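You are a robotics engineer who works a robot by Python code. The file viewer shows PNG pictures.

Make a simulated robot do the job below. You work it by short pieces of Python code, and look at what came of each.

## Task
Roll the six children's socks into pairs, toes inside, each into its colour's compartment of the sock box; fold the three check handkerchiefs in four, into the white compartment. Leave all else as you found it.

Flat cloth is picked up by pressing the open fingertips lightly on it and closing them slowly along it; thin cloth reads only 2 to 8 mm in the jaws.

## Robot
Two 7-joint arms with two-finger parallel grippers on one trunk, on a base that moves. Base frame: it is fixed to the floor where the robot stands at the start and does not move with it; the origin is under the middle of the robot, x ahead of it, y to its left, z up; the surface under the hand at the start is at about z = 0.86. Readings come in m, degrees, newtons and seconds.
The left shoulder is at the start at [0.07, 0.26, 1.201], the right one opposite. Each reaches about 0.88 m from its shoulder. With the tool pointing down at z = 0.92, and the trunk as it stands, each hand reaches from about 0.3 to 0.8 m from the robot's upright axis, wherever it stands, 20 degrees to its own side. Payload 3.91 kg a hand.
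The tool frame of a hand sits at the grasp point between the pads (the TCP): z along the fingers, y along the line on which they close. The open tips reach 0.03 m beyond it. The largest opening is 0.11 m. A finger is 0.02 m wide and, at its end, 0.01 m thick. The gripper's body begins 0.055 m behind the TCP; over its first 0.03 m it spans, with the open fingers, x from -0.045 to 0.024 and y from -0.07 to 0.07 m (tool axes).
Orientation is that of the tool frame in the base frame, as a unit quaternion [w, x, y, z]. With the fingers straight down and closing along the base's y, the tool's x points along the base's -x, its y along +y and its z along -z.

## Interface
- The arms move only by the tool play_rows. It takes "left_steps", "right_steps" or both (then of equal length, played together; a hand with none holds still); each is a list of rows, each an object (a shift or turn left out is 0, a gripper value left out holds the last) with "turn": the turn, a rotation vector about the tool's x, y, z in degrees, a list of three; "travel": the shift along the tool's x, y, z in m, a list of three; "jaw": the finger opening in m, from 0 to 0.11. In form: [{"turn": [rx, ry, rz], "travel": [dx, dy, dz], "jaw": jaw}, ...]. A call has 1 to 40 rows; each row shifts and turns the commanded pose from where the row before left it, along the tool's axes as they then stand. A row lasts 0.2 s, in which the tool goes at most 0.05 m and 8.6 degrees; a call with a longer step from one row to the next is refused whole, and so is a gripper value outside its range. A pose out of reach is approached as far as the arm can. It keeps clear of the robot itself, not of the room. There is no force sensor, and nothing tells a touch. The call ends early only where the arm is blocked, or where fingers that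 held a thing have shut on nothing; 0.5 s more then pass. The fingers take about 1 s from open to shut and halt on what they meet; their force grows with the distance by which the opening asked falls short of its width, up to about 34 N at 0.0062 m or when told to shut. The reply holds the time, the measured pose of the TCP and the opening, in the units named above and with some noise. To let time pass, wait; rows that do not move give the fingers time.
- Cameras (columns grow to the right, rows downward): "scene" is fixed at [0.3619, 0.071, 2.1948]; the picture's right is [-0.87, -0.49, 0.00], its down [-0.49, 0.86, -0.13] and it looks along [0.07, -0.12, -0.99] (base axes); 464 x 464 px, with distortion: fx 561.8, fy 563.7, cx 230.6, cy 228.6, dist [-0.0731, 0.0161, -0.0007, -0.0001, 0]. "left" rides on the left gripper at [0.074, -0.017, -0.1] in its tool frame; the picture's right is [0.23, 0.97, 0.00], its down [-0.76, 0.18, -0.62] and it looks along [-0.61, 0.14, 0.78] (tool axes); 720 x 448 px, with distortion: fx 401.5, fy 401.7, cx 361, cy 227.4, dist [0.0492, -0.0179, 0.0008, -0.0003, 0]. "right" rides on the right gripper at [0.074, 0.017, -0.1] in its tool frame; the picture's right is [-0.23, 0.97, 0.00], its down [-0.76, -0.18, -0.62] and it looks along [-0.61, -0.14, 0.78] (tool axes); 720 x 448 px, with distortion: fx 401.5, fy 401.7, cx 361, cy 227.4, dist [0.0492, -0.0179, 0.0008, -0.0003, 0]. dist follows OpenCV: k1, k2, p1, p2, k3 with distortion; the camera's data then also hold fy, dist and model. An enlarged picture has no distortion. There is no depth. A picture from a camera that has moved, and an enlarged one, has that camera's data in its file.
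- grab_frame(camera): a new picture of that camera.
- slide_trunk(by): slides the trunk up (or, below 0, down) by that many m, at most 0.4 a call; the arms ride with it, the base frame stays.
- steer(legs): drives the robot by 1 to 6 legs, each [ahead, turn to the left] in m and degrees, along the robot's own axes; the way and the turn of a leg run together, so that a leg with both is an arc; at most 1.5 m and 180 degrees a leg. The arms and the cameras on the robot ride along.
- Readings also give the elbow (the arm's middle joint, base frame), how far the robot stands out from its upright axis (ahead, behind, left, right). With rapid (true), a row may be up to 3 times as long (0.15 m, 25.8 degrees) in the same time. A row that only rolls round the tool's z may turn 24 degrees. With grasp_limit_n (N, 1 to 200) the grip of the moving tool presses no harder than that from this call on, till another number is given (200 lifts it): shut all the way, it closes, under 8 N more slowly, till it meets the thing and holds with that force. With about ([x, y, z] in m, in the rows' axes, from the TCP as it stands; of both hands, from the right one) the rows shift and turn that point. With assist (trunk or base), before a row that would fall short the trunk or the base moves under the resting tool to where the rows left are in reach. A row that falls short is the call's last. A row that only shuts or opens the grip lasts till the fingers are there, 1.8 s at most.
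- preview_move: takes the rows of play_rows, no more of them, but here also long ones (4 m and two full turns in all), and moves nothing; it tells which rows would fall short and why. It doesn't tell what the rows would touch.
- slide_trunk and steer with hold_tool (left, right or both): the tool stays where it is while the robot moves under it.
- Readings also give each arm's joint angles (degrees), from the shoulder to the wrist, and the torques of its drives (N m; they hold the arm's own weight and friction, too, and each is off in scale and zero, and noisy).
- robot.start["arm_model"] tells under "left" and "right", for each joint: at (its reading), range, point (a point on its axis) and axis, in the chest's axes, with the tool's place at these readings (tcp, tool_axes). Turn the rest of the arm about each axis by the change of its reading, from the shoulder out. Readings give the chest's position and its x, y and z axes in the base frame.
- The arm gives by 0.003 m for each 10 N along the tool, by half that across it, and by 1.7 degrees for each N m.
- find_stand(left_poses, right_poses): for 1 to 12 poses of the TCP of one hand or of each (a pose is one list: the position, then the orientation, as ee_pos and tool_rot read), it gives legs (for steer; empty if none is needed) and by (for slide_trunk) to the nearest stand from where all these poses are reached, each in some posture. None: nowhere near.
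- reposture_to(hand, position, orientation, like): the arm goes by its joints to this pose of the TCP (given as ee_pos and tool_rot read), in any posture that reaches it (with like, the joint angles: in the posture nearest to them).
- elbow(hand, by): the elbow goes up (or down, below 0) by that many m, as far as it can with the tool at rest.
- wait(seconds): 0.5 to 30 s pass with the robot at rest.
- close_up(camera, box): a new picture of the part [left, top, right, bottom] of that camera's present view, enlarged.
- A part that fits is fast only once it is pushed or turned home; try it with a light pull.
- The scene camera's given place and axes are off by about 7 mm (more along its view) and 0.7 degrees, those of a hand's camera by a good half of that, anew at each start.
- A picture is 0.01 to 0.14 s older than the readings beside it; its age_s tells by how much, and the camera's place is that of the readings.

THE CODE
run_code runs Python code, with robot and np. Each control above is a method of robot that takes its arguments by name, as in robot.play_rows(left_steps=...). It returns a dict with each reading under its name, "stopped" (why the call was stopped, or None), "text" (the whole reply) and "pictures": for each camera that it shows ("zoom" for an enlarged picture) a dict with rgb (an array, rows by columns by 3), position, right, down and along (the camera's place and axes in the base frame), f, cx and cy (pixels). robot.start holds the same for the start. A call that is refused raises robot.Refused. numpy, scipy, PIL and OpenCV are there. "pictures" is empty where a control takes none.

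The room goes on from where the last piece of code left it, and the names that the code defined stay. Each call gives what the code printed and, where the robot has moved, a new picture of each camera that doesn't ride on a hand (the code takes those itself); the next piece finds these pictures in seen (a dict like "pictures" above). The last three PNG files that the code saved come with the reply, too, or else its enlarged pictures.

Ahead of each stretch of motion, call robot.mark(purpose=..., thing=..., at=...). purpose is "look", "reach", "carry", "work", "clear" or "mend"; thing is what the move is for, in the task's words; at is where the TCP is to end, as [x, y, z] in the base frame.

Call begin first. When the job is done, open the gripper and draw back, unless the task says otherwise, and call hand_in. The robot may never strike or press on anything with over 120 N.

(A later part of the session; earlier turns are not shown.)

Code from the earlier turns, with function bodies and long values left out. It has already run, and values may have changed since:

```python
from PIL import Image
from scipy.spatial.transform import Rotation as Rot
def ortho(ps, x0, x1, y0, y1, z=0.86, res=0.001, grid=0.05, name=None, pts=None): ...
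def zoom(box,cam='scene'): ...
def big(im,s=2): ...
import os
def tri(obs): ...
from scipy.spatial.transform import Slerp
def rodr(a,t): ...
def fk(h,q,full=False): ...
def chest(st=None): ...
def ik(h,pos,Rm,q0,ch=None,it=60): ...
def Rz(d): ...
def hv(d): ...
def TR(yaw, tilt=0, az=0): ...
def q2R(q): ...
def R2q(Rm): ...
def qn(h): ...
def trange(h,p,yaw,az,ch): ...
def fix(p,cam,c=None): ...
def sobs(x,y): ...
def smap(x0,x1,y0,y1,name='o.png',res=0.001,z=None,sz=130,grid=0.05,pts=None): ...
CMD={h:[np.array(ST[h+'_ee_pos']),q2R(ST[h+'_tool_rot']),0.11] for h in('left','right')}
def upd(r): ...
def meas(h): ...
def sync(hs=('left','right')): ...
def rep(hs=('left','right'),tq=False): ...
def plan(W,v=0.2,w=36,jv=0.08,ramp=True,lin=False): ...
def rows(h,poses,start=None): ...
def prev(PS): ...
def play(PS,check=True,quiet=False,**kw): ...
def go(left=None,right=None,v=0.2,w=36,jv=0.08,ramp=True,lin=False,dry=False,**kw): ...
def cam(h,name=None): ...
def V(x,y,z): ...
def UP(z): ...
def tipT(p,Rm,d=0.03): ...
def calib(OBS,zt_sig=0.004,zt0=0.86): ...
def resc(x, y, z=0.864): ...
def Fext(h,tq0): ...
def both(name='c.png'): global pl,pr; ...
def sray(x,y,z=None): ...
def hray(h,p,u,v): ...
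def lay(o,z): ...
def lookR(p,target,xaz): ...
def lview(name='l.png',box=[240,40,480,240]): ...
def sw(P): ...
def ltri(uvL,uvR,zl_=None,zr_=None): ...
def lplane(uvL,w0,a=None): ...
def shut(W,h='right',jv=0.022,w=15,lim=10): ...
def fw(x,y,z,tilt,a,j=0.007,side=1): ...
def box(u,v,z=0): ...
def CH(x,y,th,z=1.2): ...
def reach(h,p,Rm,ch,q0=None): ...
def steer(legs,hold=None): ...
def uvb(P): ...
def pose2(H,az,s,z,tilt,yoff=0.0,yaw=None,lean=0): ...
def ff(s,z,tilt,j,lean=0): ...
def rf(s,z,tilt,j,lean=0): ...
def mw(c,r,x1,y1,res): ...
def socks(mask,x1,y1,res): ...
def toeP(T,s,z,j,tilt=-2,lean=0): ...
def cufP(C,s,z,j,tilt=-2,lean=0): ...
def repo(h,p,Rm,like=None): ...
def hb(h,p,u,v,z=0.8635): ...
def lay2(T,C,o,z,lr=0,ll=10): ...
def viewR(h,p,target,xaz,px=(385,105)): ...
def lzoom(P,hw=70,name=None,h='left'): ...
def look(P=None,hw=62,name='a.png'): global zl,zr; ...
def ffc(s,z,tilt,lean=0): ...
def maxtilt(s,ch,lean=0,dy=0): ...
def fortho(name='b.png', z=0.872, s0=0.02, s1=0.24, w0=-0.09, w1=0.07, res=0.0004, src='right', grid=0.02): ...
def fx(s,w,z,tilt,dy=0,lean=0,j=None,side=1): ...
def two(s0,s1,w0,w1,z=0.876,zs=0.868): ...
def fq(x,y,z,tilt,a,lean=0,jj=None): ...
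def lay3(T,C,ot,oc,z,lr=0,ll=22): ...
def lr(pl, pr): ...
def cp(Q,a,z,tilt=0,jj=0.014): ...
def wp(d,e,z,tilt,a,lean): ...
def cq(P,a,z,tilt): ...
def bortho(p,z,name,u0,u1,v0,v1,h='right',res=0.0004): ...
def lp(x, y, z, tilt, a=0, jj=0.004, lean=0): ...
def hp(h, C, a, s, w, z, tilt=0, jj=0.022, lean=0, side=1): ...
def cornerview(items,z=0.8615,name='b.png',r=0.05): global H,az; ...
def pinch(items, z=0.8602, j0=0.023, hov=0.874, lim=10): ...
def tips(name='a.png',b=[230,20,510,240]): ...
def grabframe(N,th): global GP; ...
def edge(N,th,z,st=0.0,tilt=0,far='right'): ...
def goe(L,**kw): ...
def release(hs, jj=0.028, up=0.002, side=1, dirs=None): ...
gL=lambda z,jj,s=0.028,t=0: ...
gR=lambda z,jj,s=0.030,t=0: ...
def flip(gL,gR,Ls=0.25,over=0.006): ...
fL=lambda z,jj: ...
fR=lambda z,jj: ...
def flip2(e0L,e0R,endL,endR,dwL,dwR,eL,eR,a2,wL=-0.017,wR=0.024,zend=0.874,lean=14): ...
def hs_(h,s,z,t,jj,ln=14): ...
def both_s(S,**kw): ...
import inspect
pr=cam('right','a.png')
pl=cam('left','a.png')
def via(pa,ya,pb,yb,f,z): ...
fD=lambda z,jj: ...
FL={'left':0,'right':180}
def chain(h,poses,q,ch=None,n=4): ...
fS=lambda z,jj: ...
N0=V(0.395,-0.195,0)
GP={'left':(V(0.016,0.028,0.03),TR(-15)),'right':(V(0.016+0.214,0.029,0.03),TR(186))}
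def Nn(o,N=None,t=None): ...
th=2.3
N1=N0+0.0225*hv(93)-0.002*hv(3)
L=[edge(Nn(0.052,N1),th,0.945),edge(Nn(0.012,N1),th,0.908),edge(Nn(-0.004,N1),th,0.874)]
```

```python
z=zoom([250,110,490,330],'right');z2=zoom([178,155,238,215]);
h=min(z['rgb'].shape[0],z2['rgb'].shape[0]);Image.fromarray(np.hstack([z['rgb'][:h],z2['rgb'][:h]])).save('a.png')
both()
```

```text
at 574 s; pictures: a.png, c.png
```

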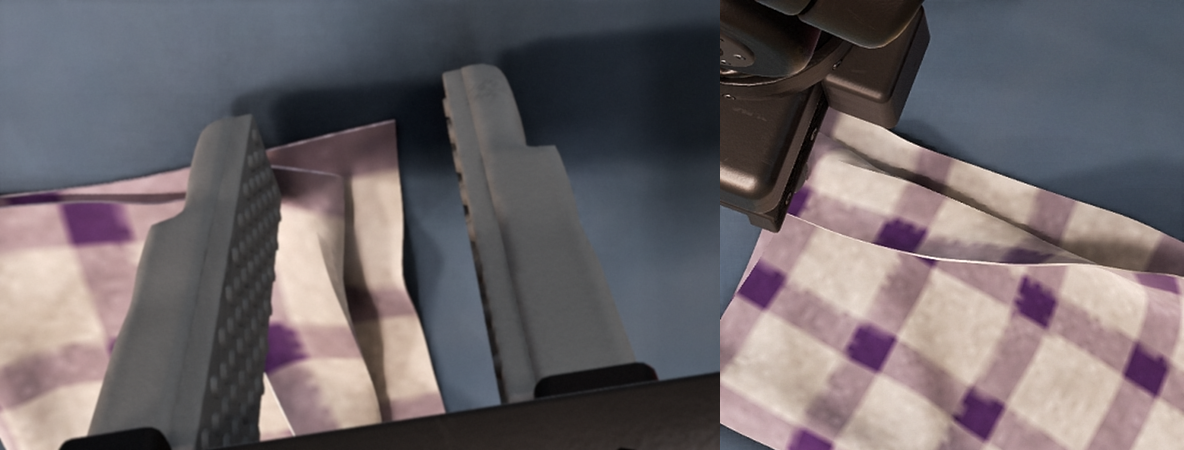

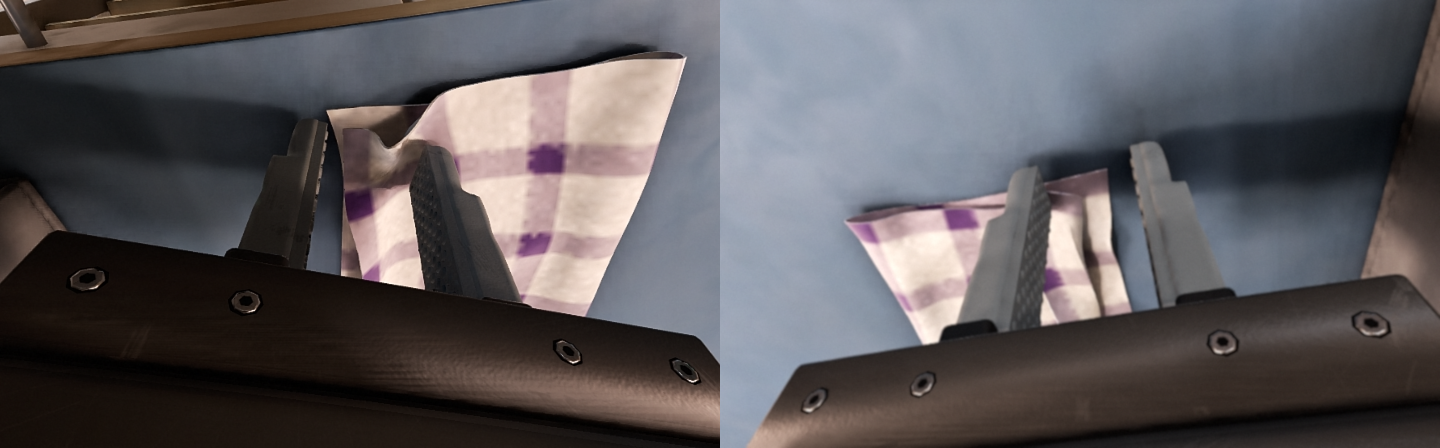

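```python
Cf=V(0.602,-0.16,0);FL['right']=180
f=lambda s,z,jj=0.07,w=0.0:hp('right',Cf,92.3,s,w,z,0,jj)
robot.mark(purpose='mend',thing='purple check handkerchief',at=[float(x) for x in f(0.004,0.868)[0]])
go(right=[f(0.026,0.882,0.045,0.026),f(0.042,0.892,0.065,0.016),f(0.056,0.884,0.07,0.002),f(0.056,0.869)],v=0.07,quiet=True)
tips('a.png',[200,40,540,300])
go(right=[f(0.03,0.8672),f(0.002,0.868)],v=0.05)
both()
smap(0.34,0.72,-0.28,0.02,'o.png',res=0.0005,sz=80,z=0.864,grid=0.02)
```

```text
right t=577.1 [ 0.6026 -0.1933  0.8972] err mm [-0.7 -0.3 -0.8] deg [ 0.1 -0.1  0.1] jaw 0.0686 q [102, 13, -121, 88, -62, 12, 12] [22.13, 1.74, 7.05, -2.17, 0.19, 0.1, 0.18]
at 577 s; pictures: scene, a.png, c.png, o.png
```

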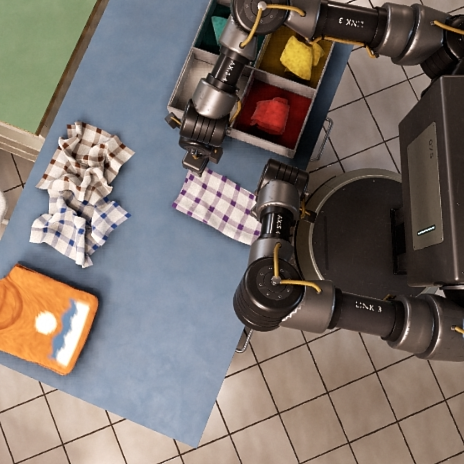

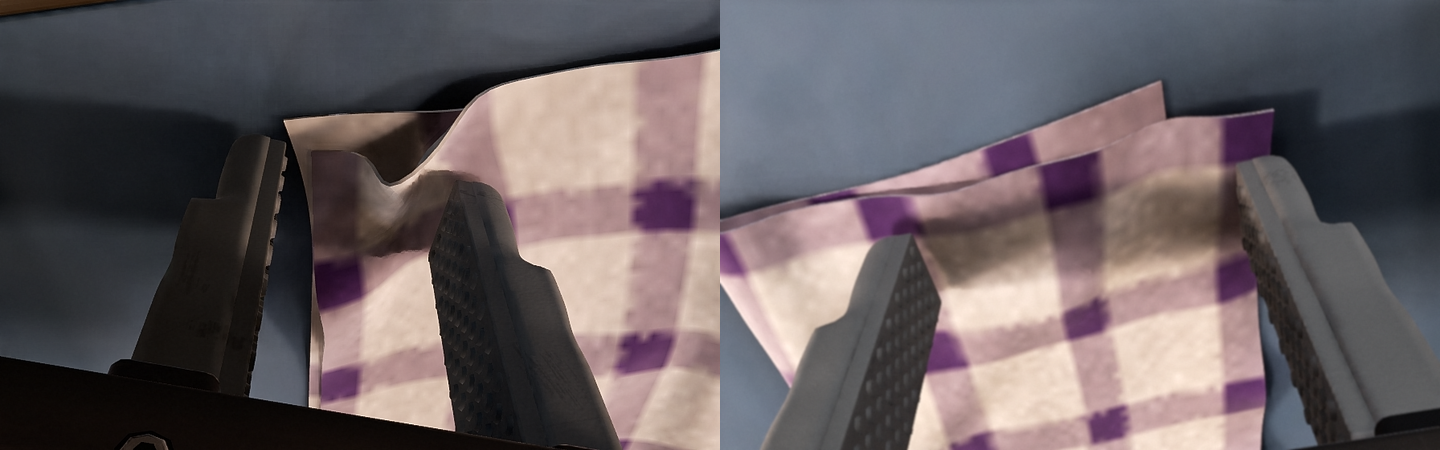

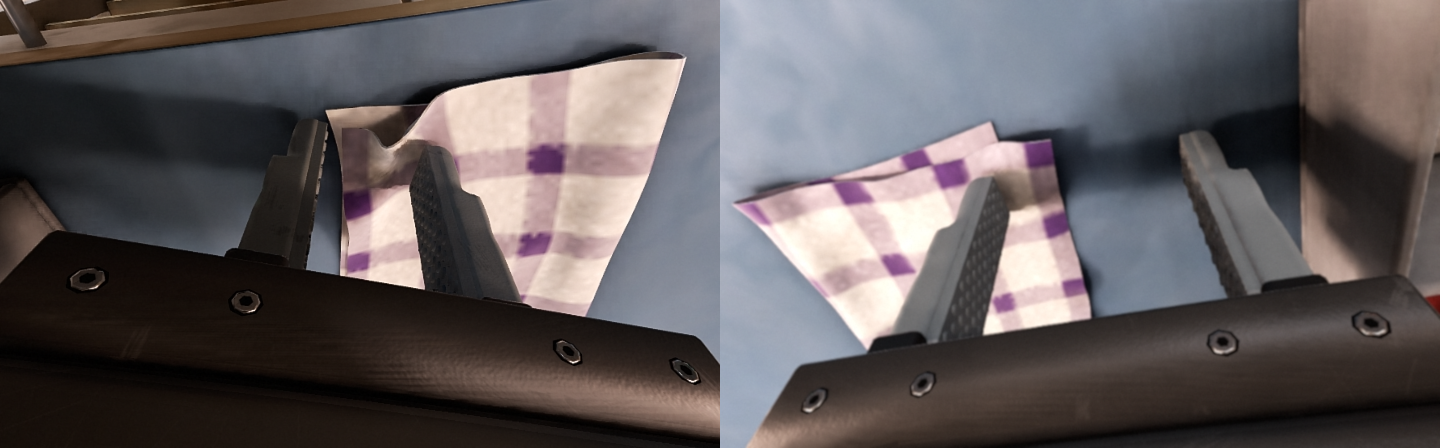

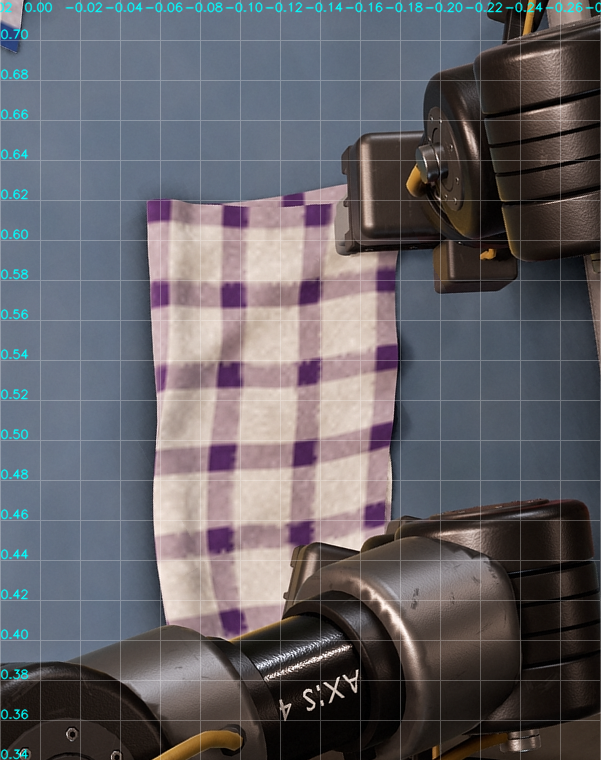

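```python
ortho([fix(pl,'left')],0.36,0.48,-0.20,-0.04,z=0.863,res=0.0002,grid=0.02,name='b.png')
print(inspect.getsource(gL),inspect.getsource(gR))
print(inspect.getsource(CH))
bortho(cam('right'),0.917,'a.png',-0.02,0.34,-0.1,0.2)
```

```text
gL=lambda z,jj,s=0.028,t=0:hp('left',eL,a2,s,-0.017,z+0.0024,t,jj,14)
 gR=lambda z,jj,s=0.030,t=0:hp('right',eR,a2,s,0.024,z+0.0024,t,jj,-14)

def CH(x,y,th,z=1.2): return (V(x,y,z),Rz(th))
at 577 s; pictures: b.png, a.png
```

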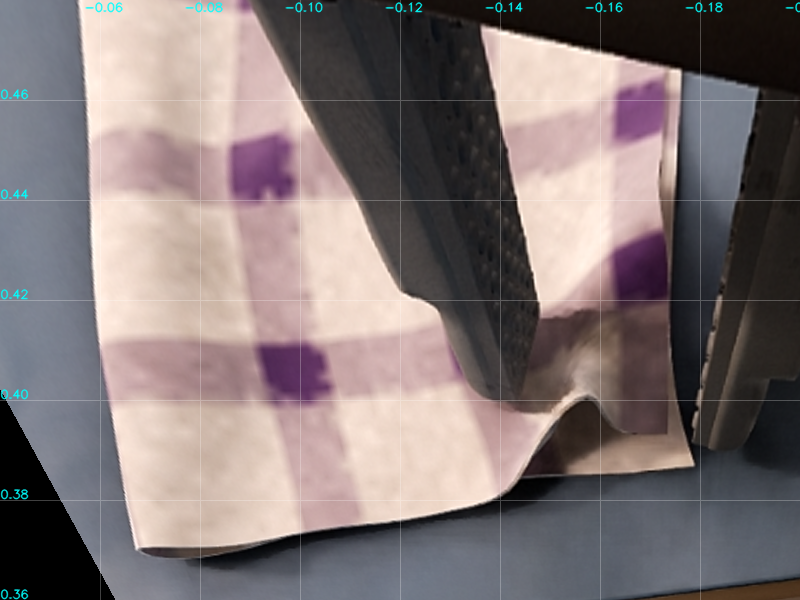

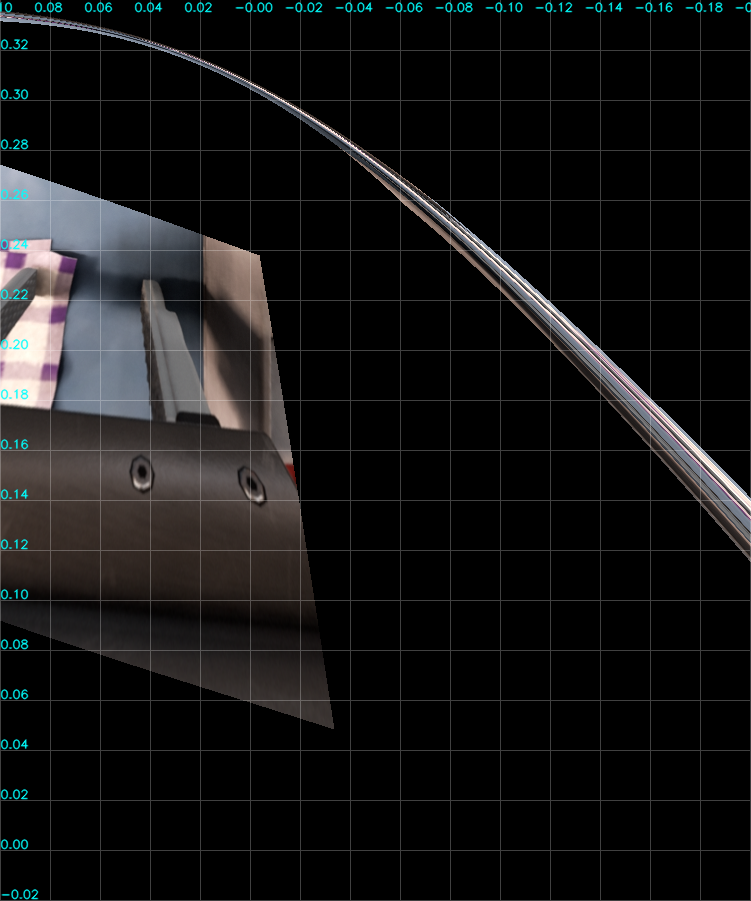

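```python
FL={'left':0,'right':180};a2=5.5
eL=V(0.370,-0.0665,0);eR=V(0.387,-0.178,0)
gL=lambda z,jj,s=0.046,t=-0.3:hp('left',eL,a2,s,0.016,z+0.0024,t,jj,-14)
gR=lambda z,jj,s=0.044,t=0.3:hp('right',eR,a2,s,-0.023,z+0.0024,t,jj,14)
def mid(A,B,f,z=None,fr=None):
    sl=Slerp([0,1],Rot.from_matrix([A[1],B[1]]));p=A[0]*(1-f)+B[0]*f
    if z is not None:p[2]=z
    return (p,sl([f if fr is None else fr])[0].as_matrix(),A[2]*(1-f)+B[2]*f)
A={h:[x.copy() if hasattr(x,'copy') else x for x in CMD[h]] for h in CMD}
BL,BR=gL(0.882,0.034),gR(0.882,0.034)
WL=[(A['left'][0]+UP(0.022),A['left'][1],0.034),mid(A['left'],BL,0.8,0.925,0.6),mid(A['left'],BL,1.0,0.92,0.95),BL]
WR=[(A['right'][0]+UP(0.022),A['right'][1],0.066),mid(A['right'],BR,0.35,0.935,0.5),mid(A['right'],BR,0.85,0.925,0.92),BR]
go(left=WL,right=WR,v=0.15,w=40,dry=True)
for i in range(4): print(WL[i][0].round(3),WR[i][0].round(3))
ch=CH(0.044,-0.347,3)
def ends(u,z,tilt=0,vL=0.041,vR=0.118):
    return (hp('left',box(u,vL),8.2,0,0,z+0.0024,tilt,0,-14),hp('right',box(u,vR),8.2,0,0,z+0.0024,tilt,0,14))
seq=[ends(0.19,1.135),ends(0.17,1.065),ends(0.235,1.0,-5),ends(0.295,0.945,-10),ends(0.25,0.915,-5),ends(0.22,0.868,0)]
chain('left',[s[0] for s in seq],[110,5,-120,90,-60,20,70],ch);chain('right',[s[1] for s in seq],[110,5,-120,90,-60,20,90],ch)
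```

```text
13 every row is in reach
[ 0.405 -0.164  0.919] [ 0.603 -0.193  0.92 ]
[ 0.401 -0.091  0.925] [ 0.537 -0.181  0.935]
[ 0.4   -0.072  0.92 ] [ 0.441 -0.165  0.925]
[ 0.4   -0.072  0.913] [ 0.413 -0.16   0.914]
   left [ 0.613 -0.3    1.167] [125, 5, -110, 75, -66, 41, 83] 
   left [ 0.593 -0.303  1.097] [119, 8, -108, 87, -62, 30, 90] 
   left [ 0.655 -0.294  1.031] [110, 5, -111, 76, -60, 22, 80] 
   left [ 0.712 -0.286  0.976] [101, 2, -111, 61, -60, 16, 68] 
   left [ 0.67  -0.292  0.946] [98, 5, -107, 69, -63, 13, 72] 
   left [ 0.643 -0.296  0.9  ] [93, 5, -107, 70, -62, 13, 73] 
   right [ 0.626 -0.391  1.167] [127, 10, -117, 77, -64, 46, 68] 
   right [ 0.606 -0.394  1.097] [120, 15, -112, 88, -62, 34, 74] 
   right [ 0.668 -0.385  1.031] [110, 11, -113, 76, -61, 26, 65] 
   right [ 0.725 -0.377  0.976] [101, 6, -112, 60, -60, 21, 53] 
   right [ 0.683 -0.383  0.946] [98, 10, -108, 68, -63, 17, 57] 
   right [ 0.656 -0.387  0.9  ] [94, 10, -108, 70, -63, 17, 57]
at 577 s; pictures: scene
```

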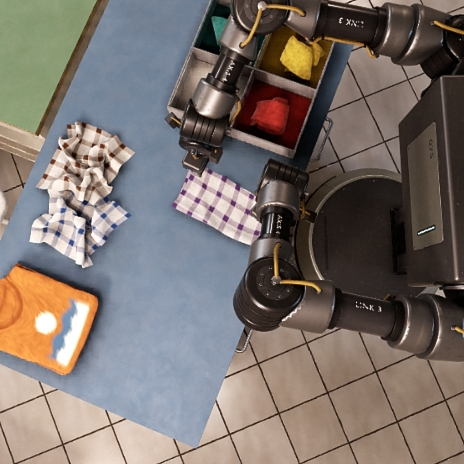

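```python
robot.mark(purpose='reach',thing='purple check handkerchief',at=[float(x) for x in BL[0]])
go(left=WL,right=WR,v=0.15,w=40)
both()
ia=ortho([fix(pl,'left')],0.35,0.47,-0.20,-0.04,z=0.863,res=0.00025,grid=0.02,name='a.png');ib=ortho([fix(pr,'right')],0.35,0.47,-0.20,-0.04,z=0.863,res=0.00025,grid=0.02,name='b.png')
def hcat(names,out):
    ims=[np.array(Image.open(n)) for n in names]
    for n in names: os.remove(n)
    hh=max(i.shape[0] for i in ims);Image.fromarray(np.hstack([np.pad(i,((0,hh-i.shape[0]),(0,6),(0,0))) for i in ims])).save(out)
hcat(['a.png','b.png'],'b.png')
```

```text
left t=580.1 [ 0.3996 -0.0719  0.9125] err mm [ 0.   0.5 -0.9] deg [-0.1  0.1 -0.1] jaw 0.0342 q [105, 15, -120, 112, -48, 9, 72] [20.45, -0.18, 6.18, -0.36, 0.36, -0.36, -0.03]
  right t=580.1 [ 0.4125 -0.16    0.913 ] err mm [-0.  -0.3 -0.6] deg [ 0.   0.  -0.2] jaw 0.0336 q [95, 10, -103, 120, -66, -11, 132] [18.6, 1.4, 7.67, -1.67, 0.66, 0.04, 0.14]
at 580 s; pictures: scene, c.png, b.png
```

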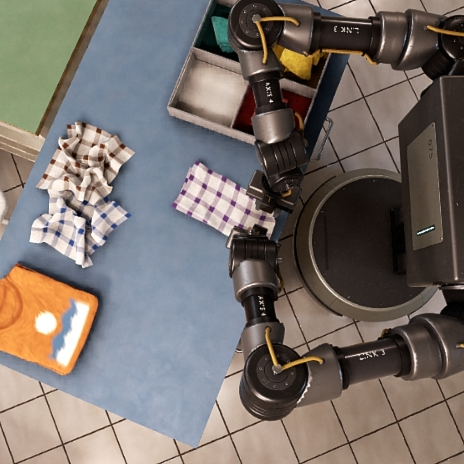

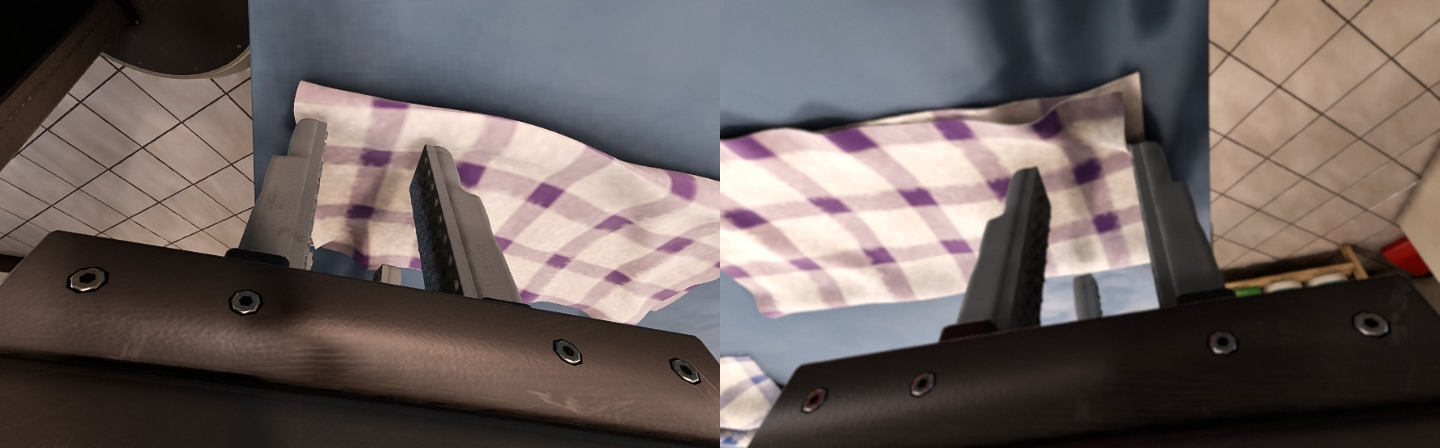

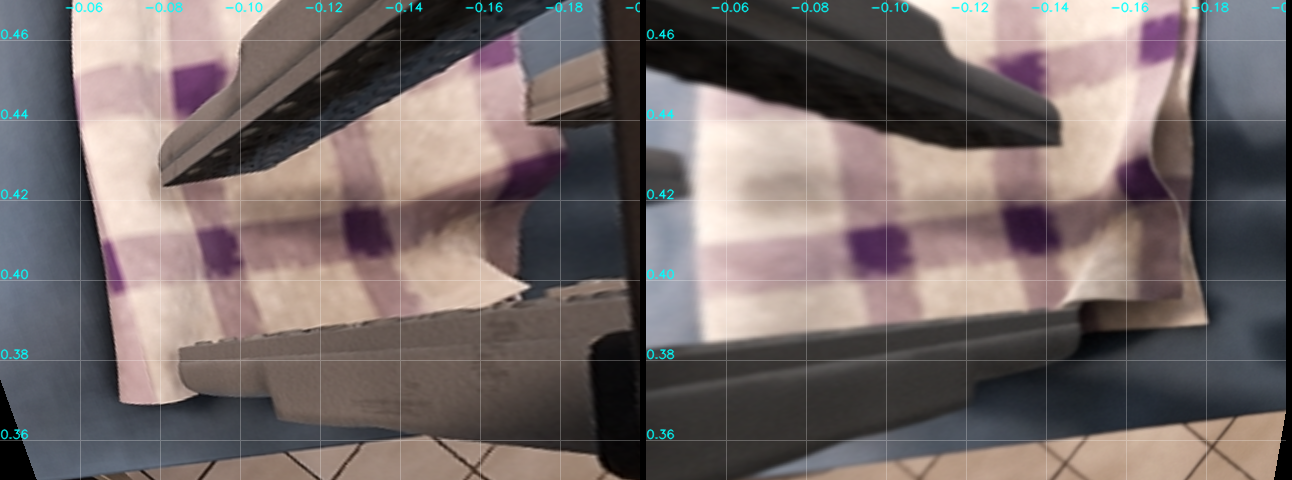

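```python
a2=8.0
fL=lambda z,jj:gL(z,jj,0.047);fR=lambda z,jj:gR(z,jj,0.049)
robot.mark(purpose='reach',thing='purple check handkerchief',at=[float(x) for x in fL(0.858,0.002)[0]])
go(left=[fL(0.874,0.034),fL(0.858,0.034)],right=[fR(0.874,0.034),fR(0.858,0.034)],v=0.06)
go(left=[fL(0.858,0.017)],right=[fR(0.858,0.017)],jv=0.022,ramp=False,lin=True,grasp_limit_n=14)
tips('a.png',[230,20,510,240])
```

```text
left t=581.1 [ 0.4001 -0.0704  0.893 ] err mm [-0.7  0.6  3.6] deg [-0.   0.2  0.2] jaw 0.0339 q [102, 14, -120, 110, -47, 7, 72] [16.39, -1.91, 4.46, 0.41, 0.33, -0.34, -0.05]
  right t=581.1 [ 0.4156 -0.1588  0.8932] err mm [-1.  -0.9  3.6] deg [ 0.1 -0.  -0.1] jaw 0.0339 q [92, 11, -104, 118, -65, -13, 126] [15.55, -0.19, 5.25, -0.92, 0.57, 0.39, 0.18]
  left t=582.4 [ 0.4068 -0.07    0.893 ] err mm [-2.4 -0.2  3.5] deg [-0.1  0.2 -0.1] jaw 0.0162 q [102, 14, -120, 109, -47, 8, 72] [18.31, -0.88, 4.24, -0.7, -0.06, -1.09, -0.03]
  right t=582.4 [ 0.4227 -0.1572  0.8932] err mm [-2.4 -0.4  3.6] deg [ 0.4 -0.2  0. ] jaw 0.0168 q [92, 12, -104, 117, -65, -12, 124] [15.64, 1.41, 5.05, -1.04, -0.19, 0.0, 0.12]
at 582 s; pictures: scene, a.png
```

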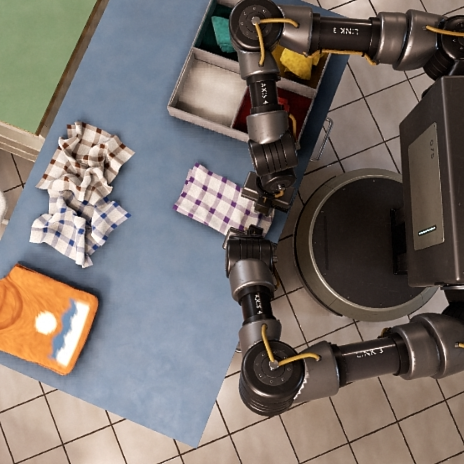

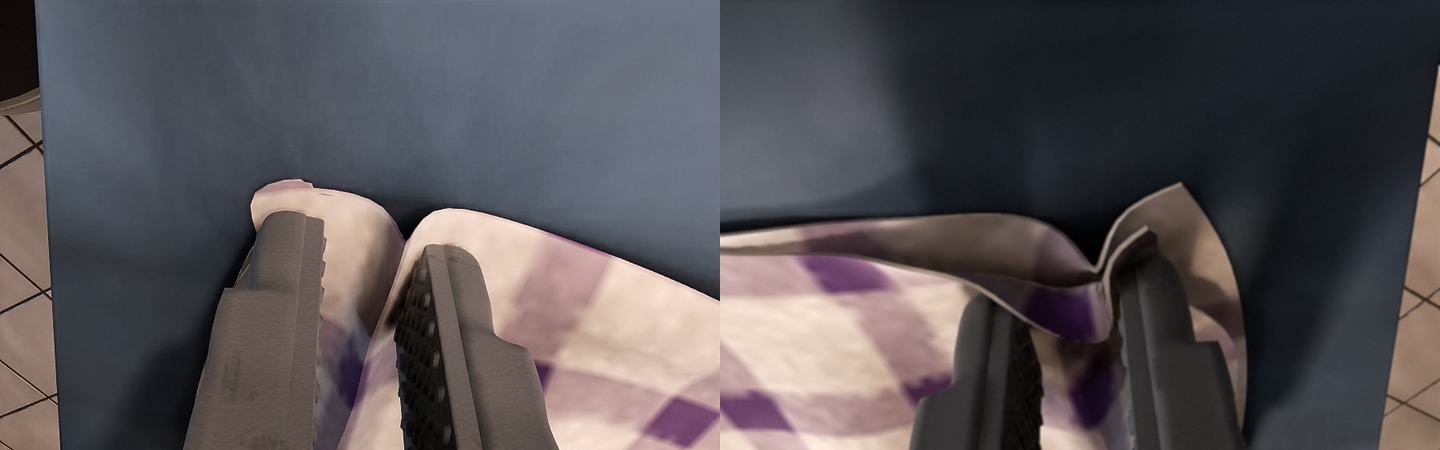

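```python
go(left=[fL(0.858,0.010)],right=[fR(0.858,0.010)],jv=0.022,ramp=False,lin=True,quiet=True)
go(left=[(fL(0.859,0.002)[0],None,0.0)],right=[(fR(0.859,0.002)[0],None,0.0)],ramp=False,jv=0.03,v=0.02)
tips('a.png')
PL0,PR0=CMD['left'][0].copy(),CMD['right'][0].copy()
robot.mark(purpose='carry',thing='purple check handkerchief',at=[float(x) for x in PL0+V(0.02,0,0.06)])
go(left=[(PL0+V(0.003,0,0.02),None,None),(PL0+V(0.018,0.002,0.06),None,None)],right=[(PR0+V(0.003,0,0.02),None,None),(PR0+V(0.018,0.002,0.06),None,None)],v=0.08)
both()
```

```text
left t=584.0 [ 0.4147 -0.0691  0.8931] err mm [-1.9 -0.3  2.6] deg [-0.1  0.  -0.3] jaw 0.0025 q [102, 14, -120, 107, -47, 8, 71] [18.63, -0.16, 4.39, -0.5, 0.11, -0.97, -0.06]
  right t=584.0 [ 0.43   -0.156   0.8932] err mm [-2.5 -0.3  2.7] deg [ 0.2 -0.3  0.1] jaw 0.0022 q [92, 12, -104, 116, -65, -12, 123] [17.18, 2.29, 5.75, -0.55, -0.33, -0.02, 0.21]
  left t=585.5 [ 0.4345 -0.0655  0.9499] err mm [-0.1  1.3 -0.6] deg [-0.1  0.  -0.2] jaw 0.0028 q [108, 13, -118, 105, -49, 16, 72] [21.83, 0.06, 6.64, -0.48, 0.47, -0.36, 0.01]
  right t=585.5 [ 0.4499 -0.1539  0.9502] err mm [-0.6 -0.2 -0.3] deg [ 0.1 -0.1  0. ] jaw 0.0025 q [98, 14, -100, 116, -67, -3, 123] [19.48, 1.32, 7.59, -1.75, 0.32, 0.2, 0.16]
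at 586 s; pictures: scene, a.png, c.png
```

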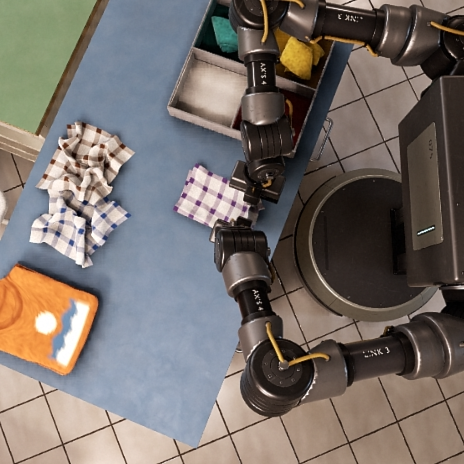

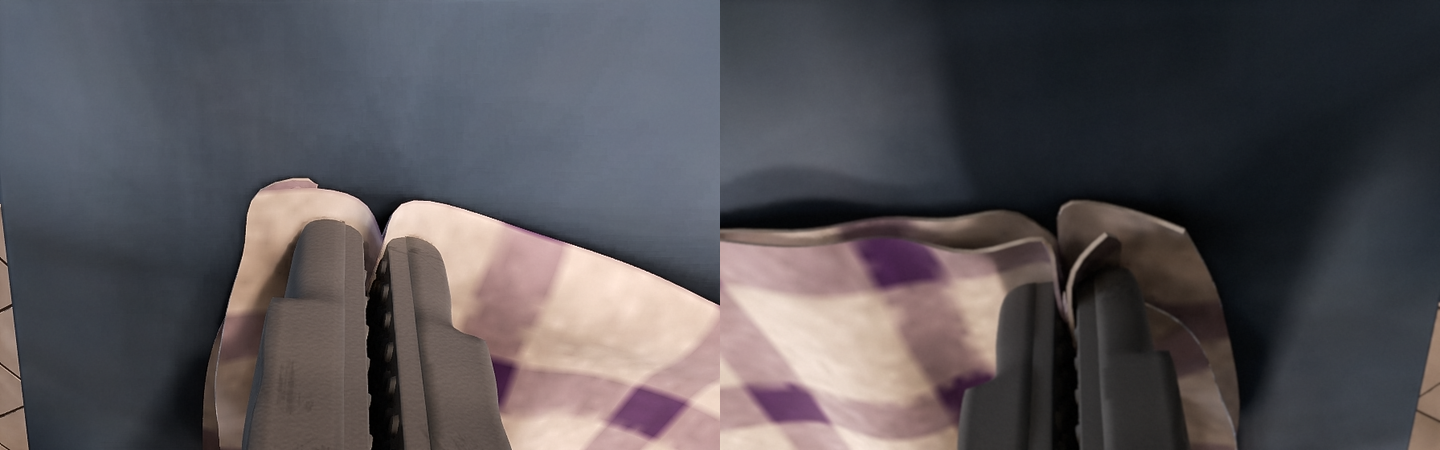

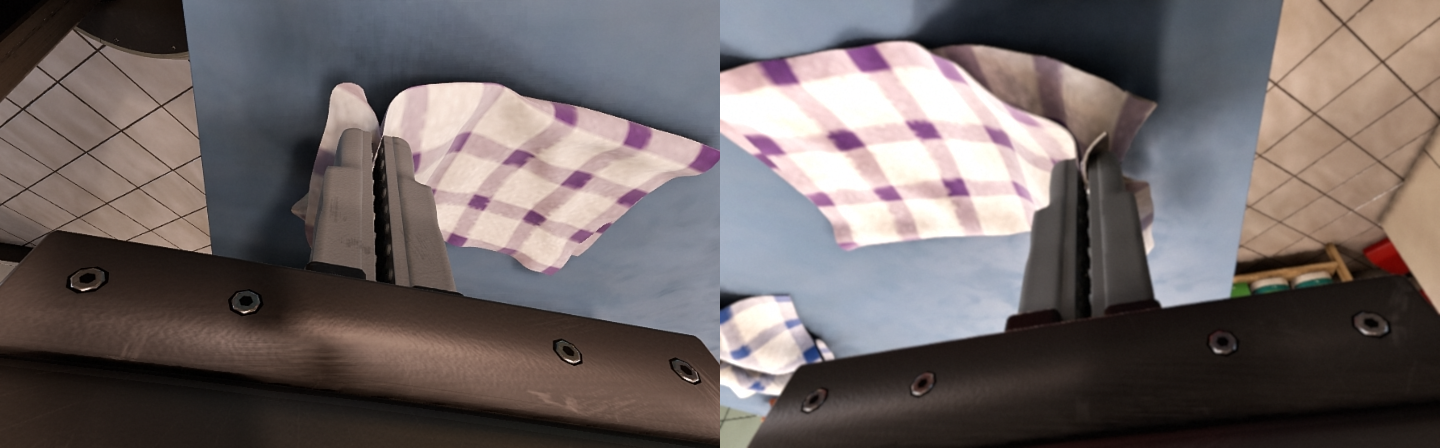

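```python
tips('a.png',[220,30,500,280])
z=zoom([215,165,295,245]);Image.fromarray(z['rgb']).save('b.png')
```

```text
at 586 s; pictures: a.png, b.png
```

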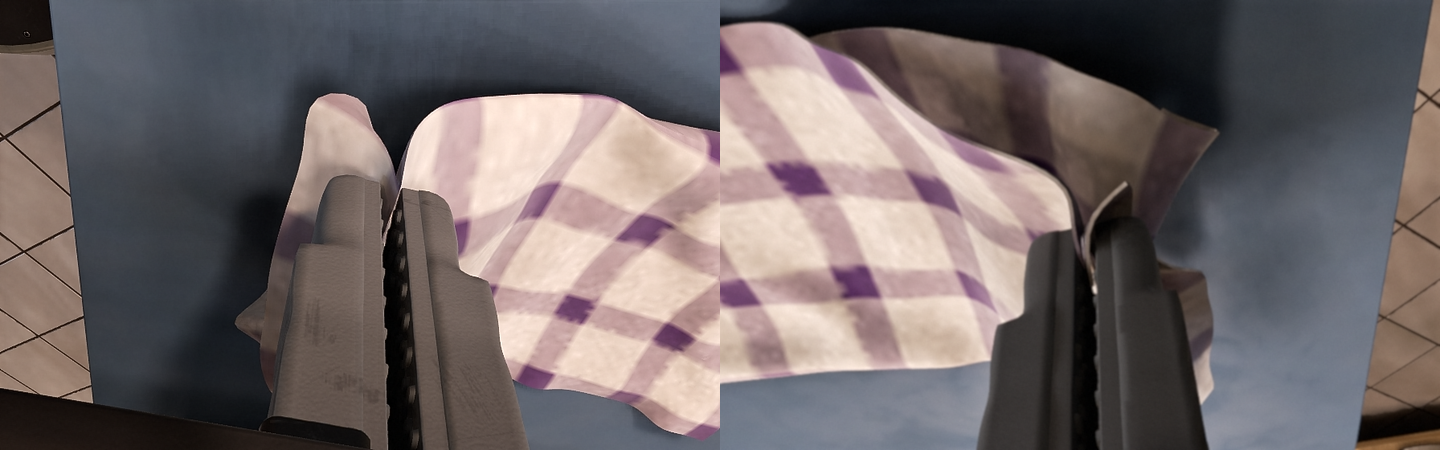

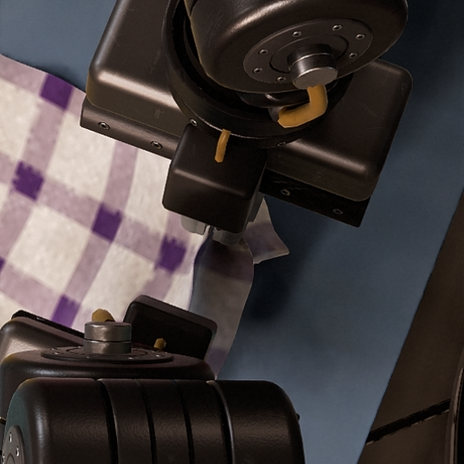

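```python
robot.mark(purpose='mend',thing='purple check handkerchief',at=[float(x) for x in PR0])
go(left=[(PL0+V(0.003,0,0.02),None,None),(PL0+UP(0.004),None,None)],right=[(PR0+V(0.003,0,0.02),None,None),(PR0+UP(0.005),None,None)],v=0.07,quiet=True)
tips('a.png',[220,30,500,280])
CMD['right'][2]=0.002
go(right=[fR(0.866,0.042)],jv=0.05,ramp=False)
tips('b.png',[220,30,500,280])
```

```text
right t=588.3 [ 0.4124 -0.1589  0.8974] err mm [-0.3 -0.4 -0.2] deg [0.2 0.  0. ] jaw 0.042 q [92, 10, -104, 119, -66, -13, 127] [18.65, 0.86, 8.21, -0.51, 0.49, -0.02, 0.15]
at 588 s; pictures: scene, a.png, b.png
```

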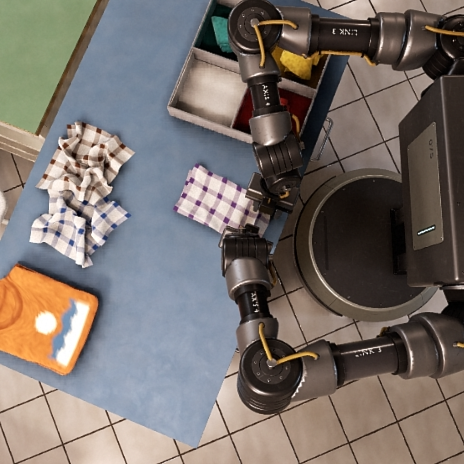

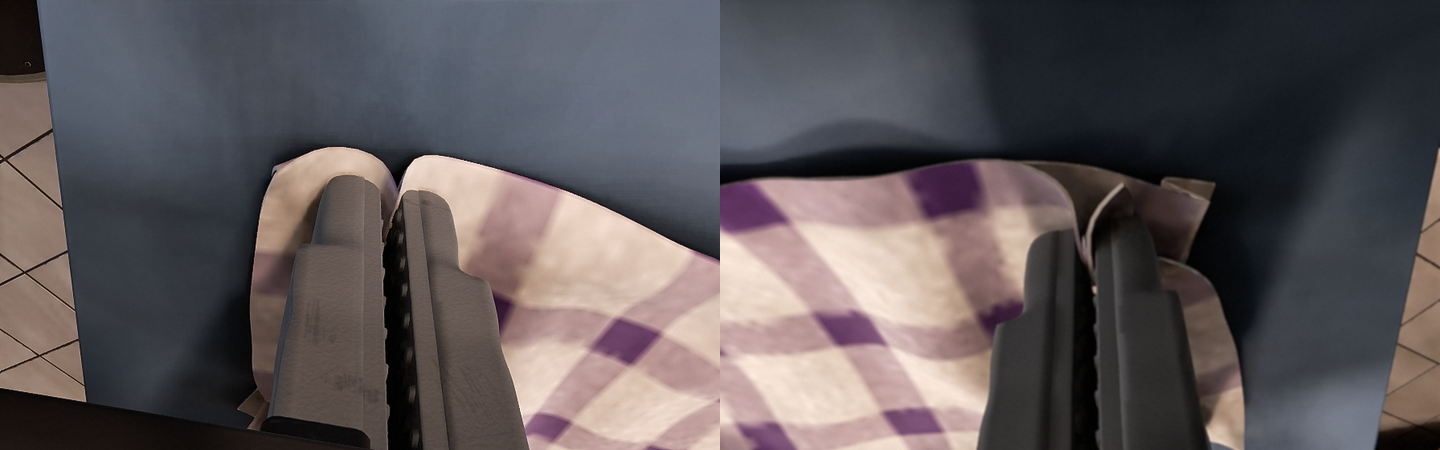

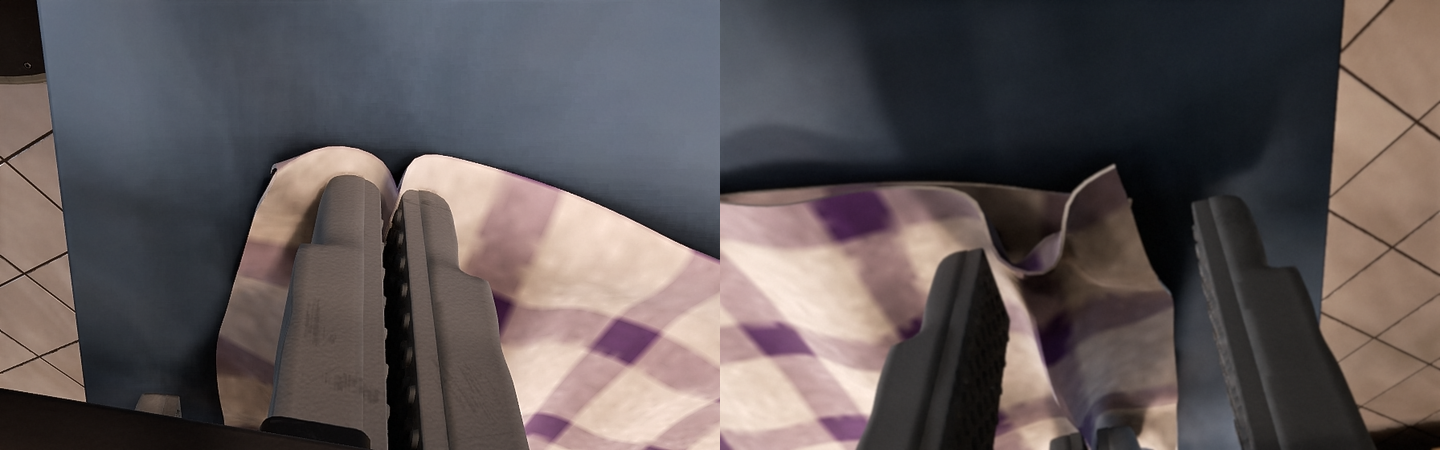

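```python
z=zoom([300,70,440,180],'right');z2=zoom([235,180,285,230])
Image.fromarray(z['rgb']).save('a.png');Image.fromarray(z2['rgb']).save('c.png');hcat(['a.png','c.png'],'a.png')
pr=cam('right');ortho([fix(pr,'right')],0.37,0.47,-0.20,-0.10,z=0.862,res=0.0002,grid=0.01,name='b.png')
```

```text
at 588 s; pictures: a.png, b.png
```

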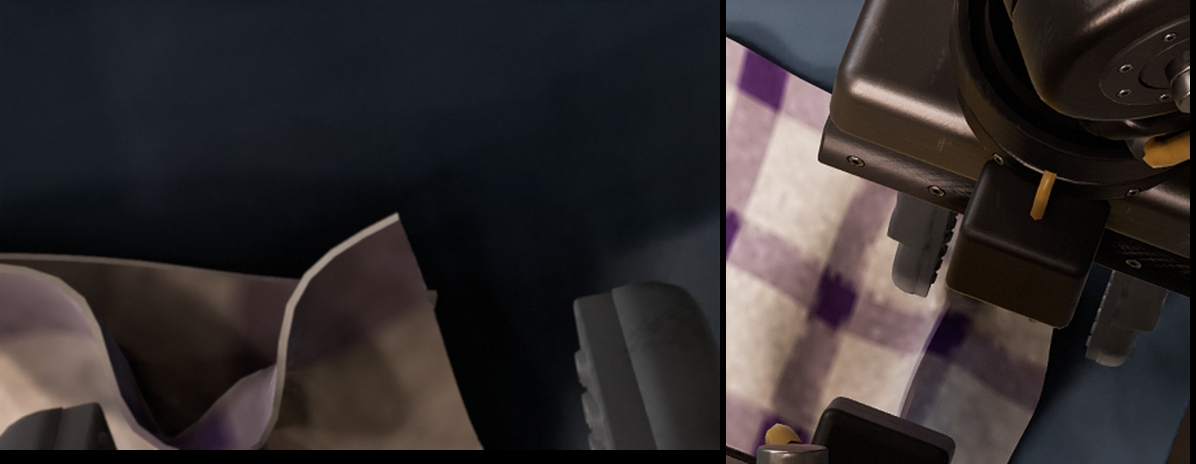

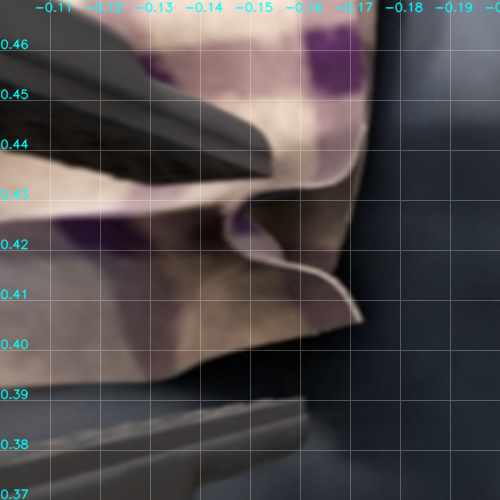

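```python
fR=lambda z,jj:hp('right',eR,a2,0.055,-0.026,z+0.0024,0.0,jj,14)
go(right=[fR(0.878,0.038),fR(0.876,0.029),fR(0.858,0.029)],v=0.05)
go(right=[fR(0.858,0.015)],jv=0.02,ramp=False,lin=True)
tips('a.png',[220,30,500,280])
```

```text
right t=589.7 [ 0.4231 -0.1545  0.8933] err mm [-1.4 -0.7  3.8] deg [0.1 0.1 0.2] jaw 0.0277 q [92, 11, -104, 116, -65, -12, 124] [16.05, 1.45, 6.34, -1.28, 0.21, 0.0, 0.09]
  right t=590.7 [ 0.4293 -0.1534  0.8933] err mm [-2.1 -0.6  3.8] deg [0.2 0.4 0.1] jaw 0.0143 q [92, 12, -104, 115, -65, -12, 123] [16.35, 2.21, 4.76, -1.77, -0.55, -0.21, 0.16]
at 591 s; pictures: scene, a.png
```

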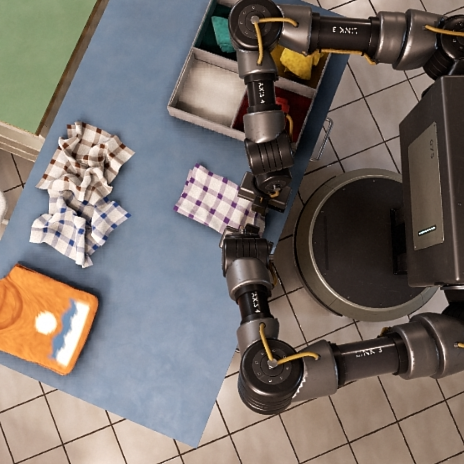

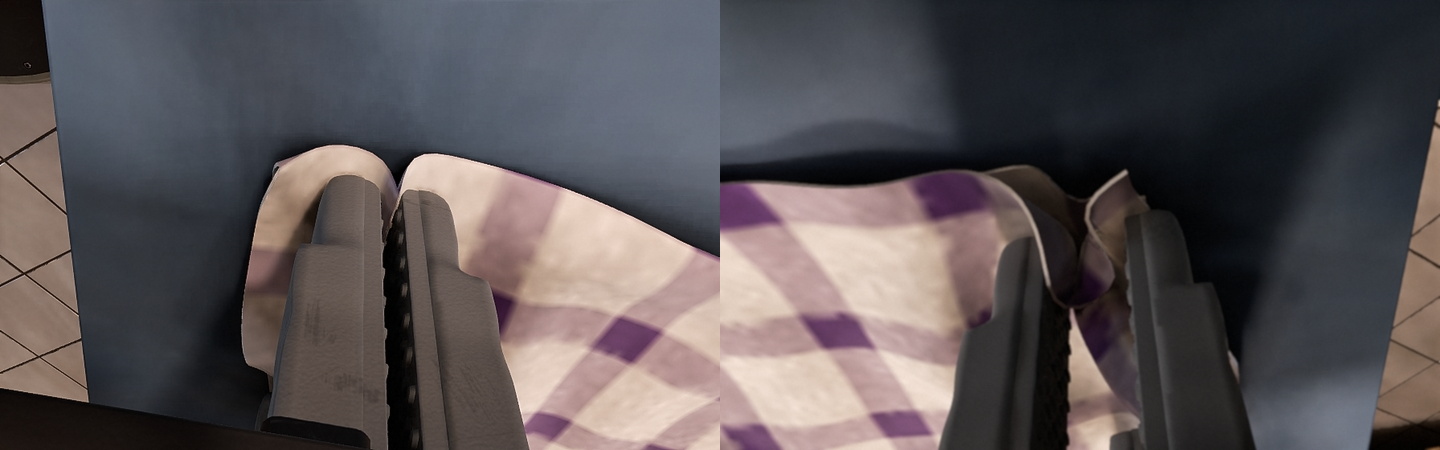

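```python
go(right=[fR(0.858,0.012)],jv=0.02,ramp=False,lin=True,quiet=True)
go(right=[(fR(0.858,0.001)[0],None,0.0)],ramp=False,jv=0.02,v=0.015,grasp_limit_n=22)
tips('a.png',[220,30,500,280])
PR0=fR(0.859,0.002)[0]
robot.mark(purpose='carry',thing='purple check handkerchief',at=[float(x) for x in PL0+V(0.01,0,0.04)])
go(left=[(PL0+V(0.003,0,0.02),None,None),(PL0+V(0.009,0.001,0.04),None,None)],right=[(PR0+V(0.003,0,0.02),None,None),(PR0+V(0.009,0.001,0.04),None,None)],v=0.06)
tips('b.png',[220,30,500,280])
```

```text
right t=592.5 [ 0.4366 -0.1519  0.8935] err mm [-1.8 -0.   4. ] deg [ 0.3  0.4 -0.1] jaw 0.0025 q [92, 12, -104, 114, -65, -11, 121] [14.98, 1.63, 4.33, -2.02, -0.77, -0.2, 0.1]
  left t=593.8 [ 0.4257 -0.0667  0.9305] err mm [ 0.1  1.1 -0. ] deg [-0.1  0.  -0.2] jaw 0.0028 q [106, 14, -118, 107, -50, 13, 71] [21.27, 0.32, 6.4, -0.6, 0.3, -0.29, -0.06]
  right t=593.8 [ 0.4463 -0.1513  0.9301] err mm [-0.6 -0.4 -0.4] deg [ 0.2  0.2 -0.1] jaw 0.0028 q [97, 13, -102, 115, -66, -6, 123] [18.82, 1.18, 7.12, -1.45, 0.37, 0.09, 0.16]
at 594 s; pictures: scene, a.png, b.png
```

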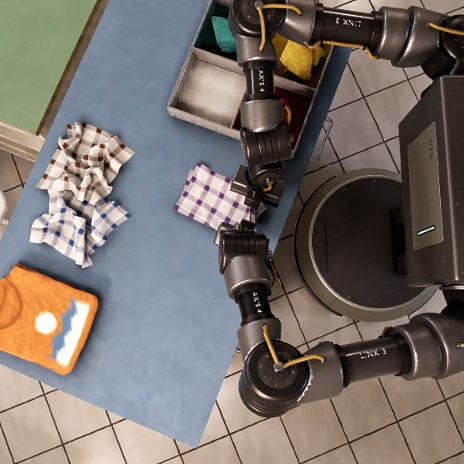

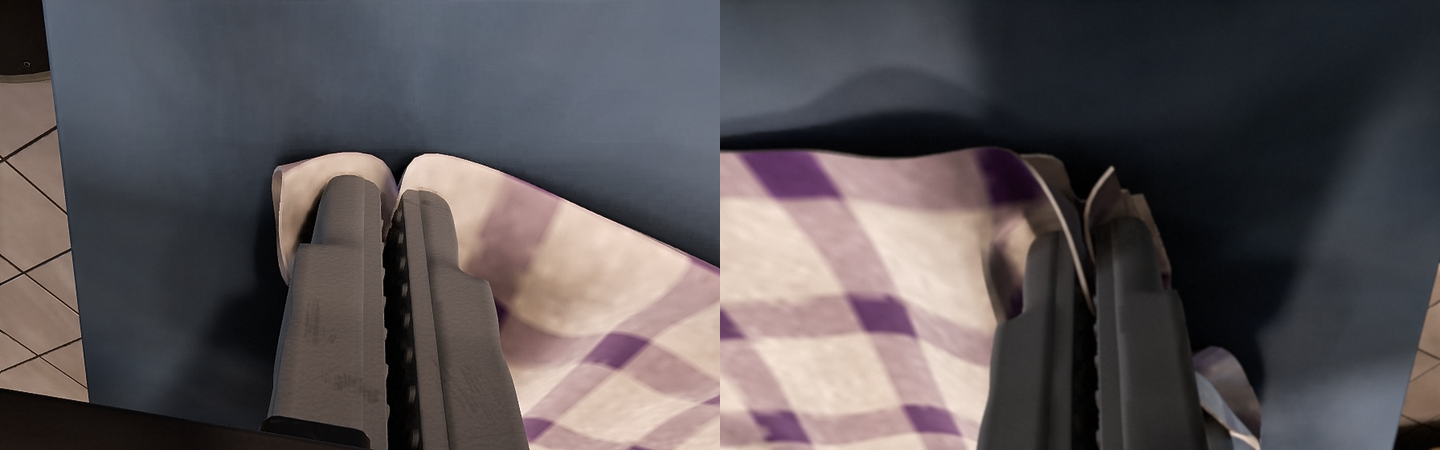

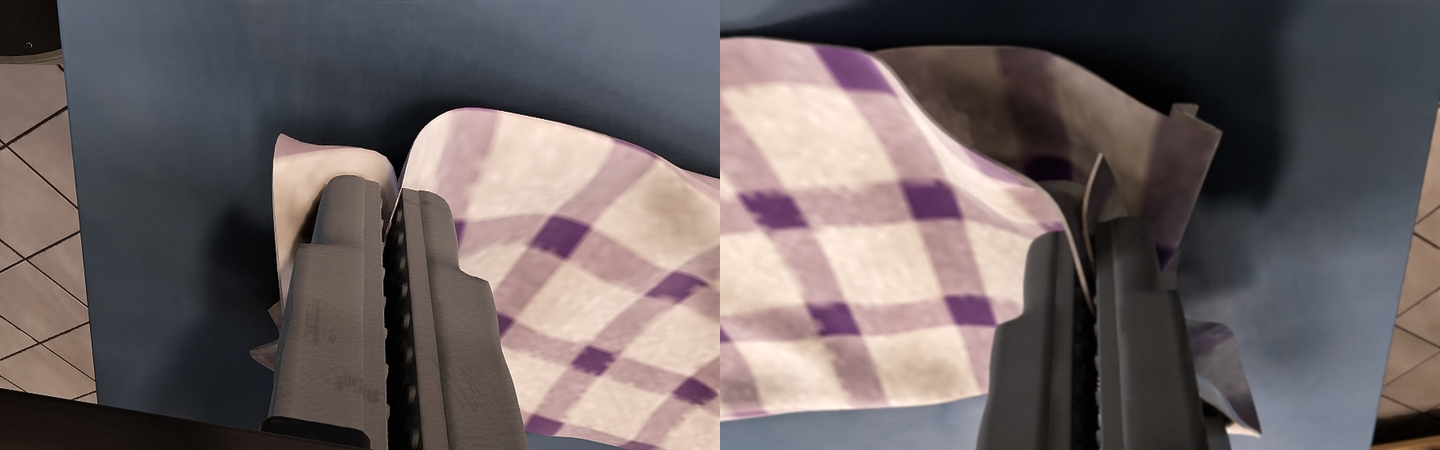

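```python
z=zoom([300,40,460,160],'right');z2=zoom([235,175,290,230])
Image.fromarray(z['rgb']).save('a.png');Image.fromarray(z2['rgb']).save('c.png');hcat(['a.png','c.png'],'a.png')
both();ortho([fix(pr,'right')],0.36,0.52,-0.21,-0.06,z=0.862,res=0.0003,grid=0.02,name='b.png')
```

```text
at 594 s; pictures: a.png, c.png, b.png
```

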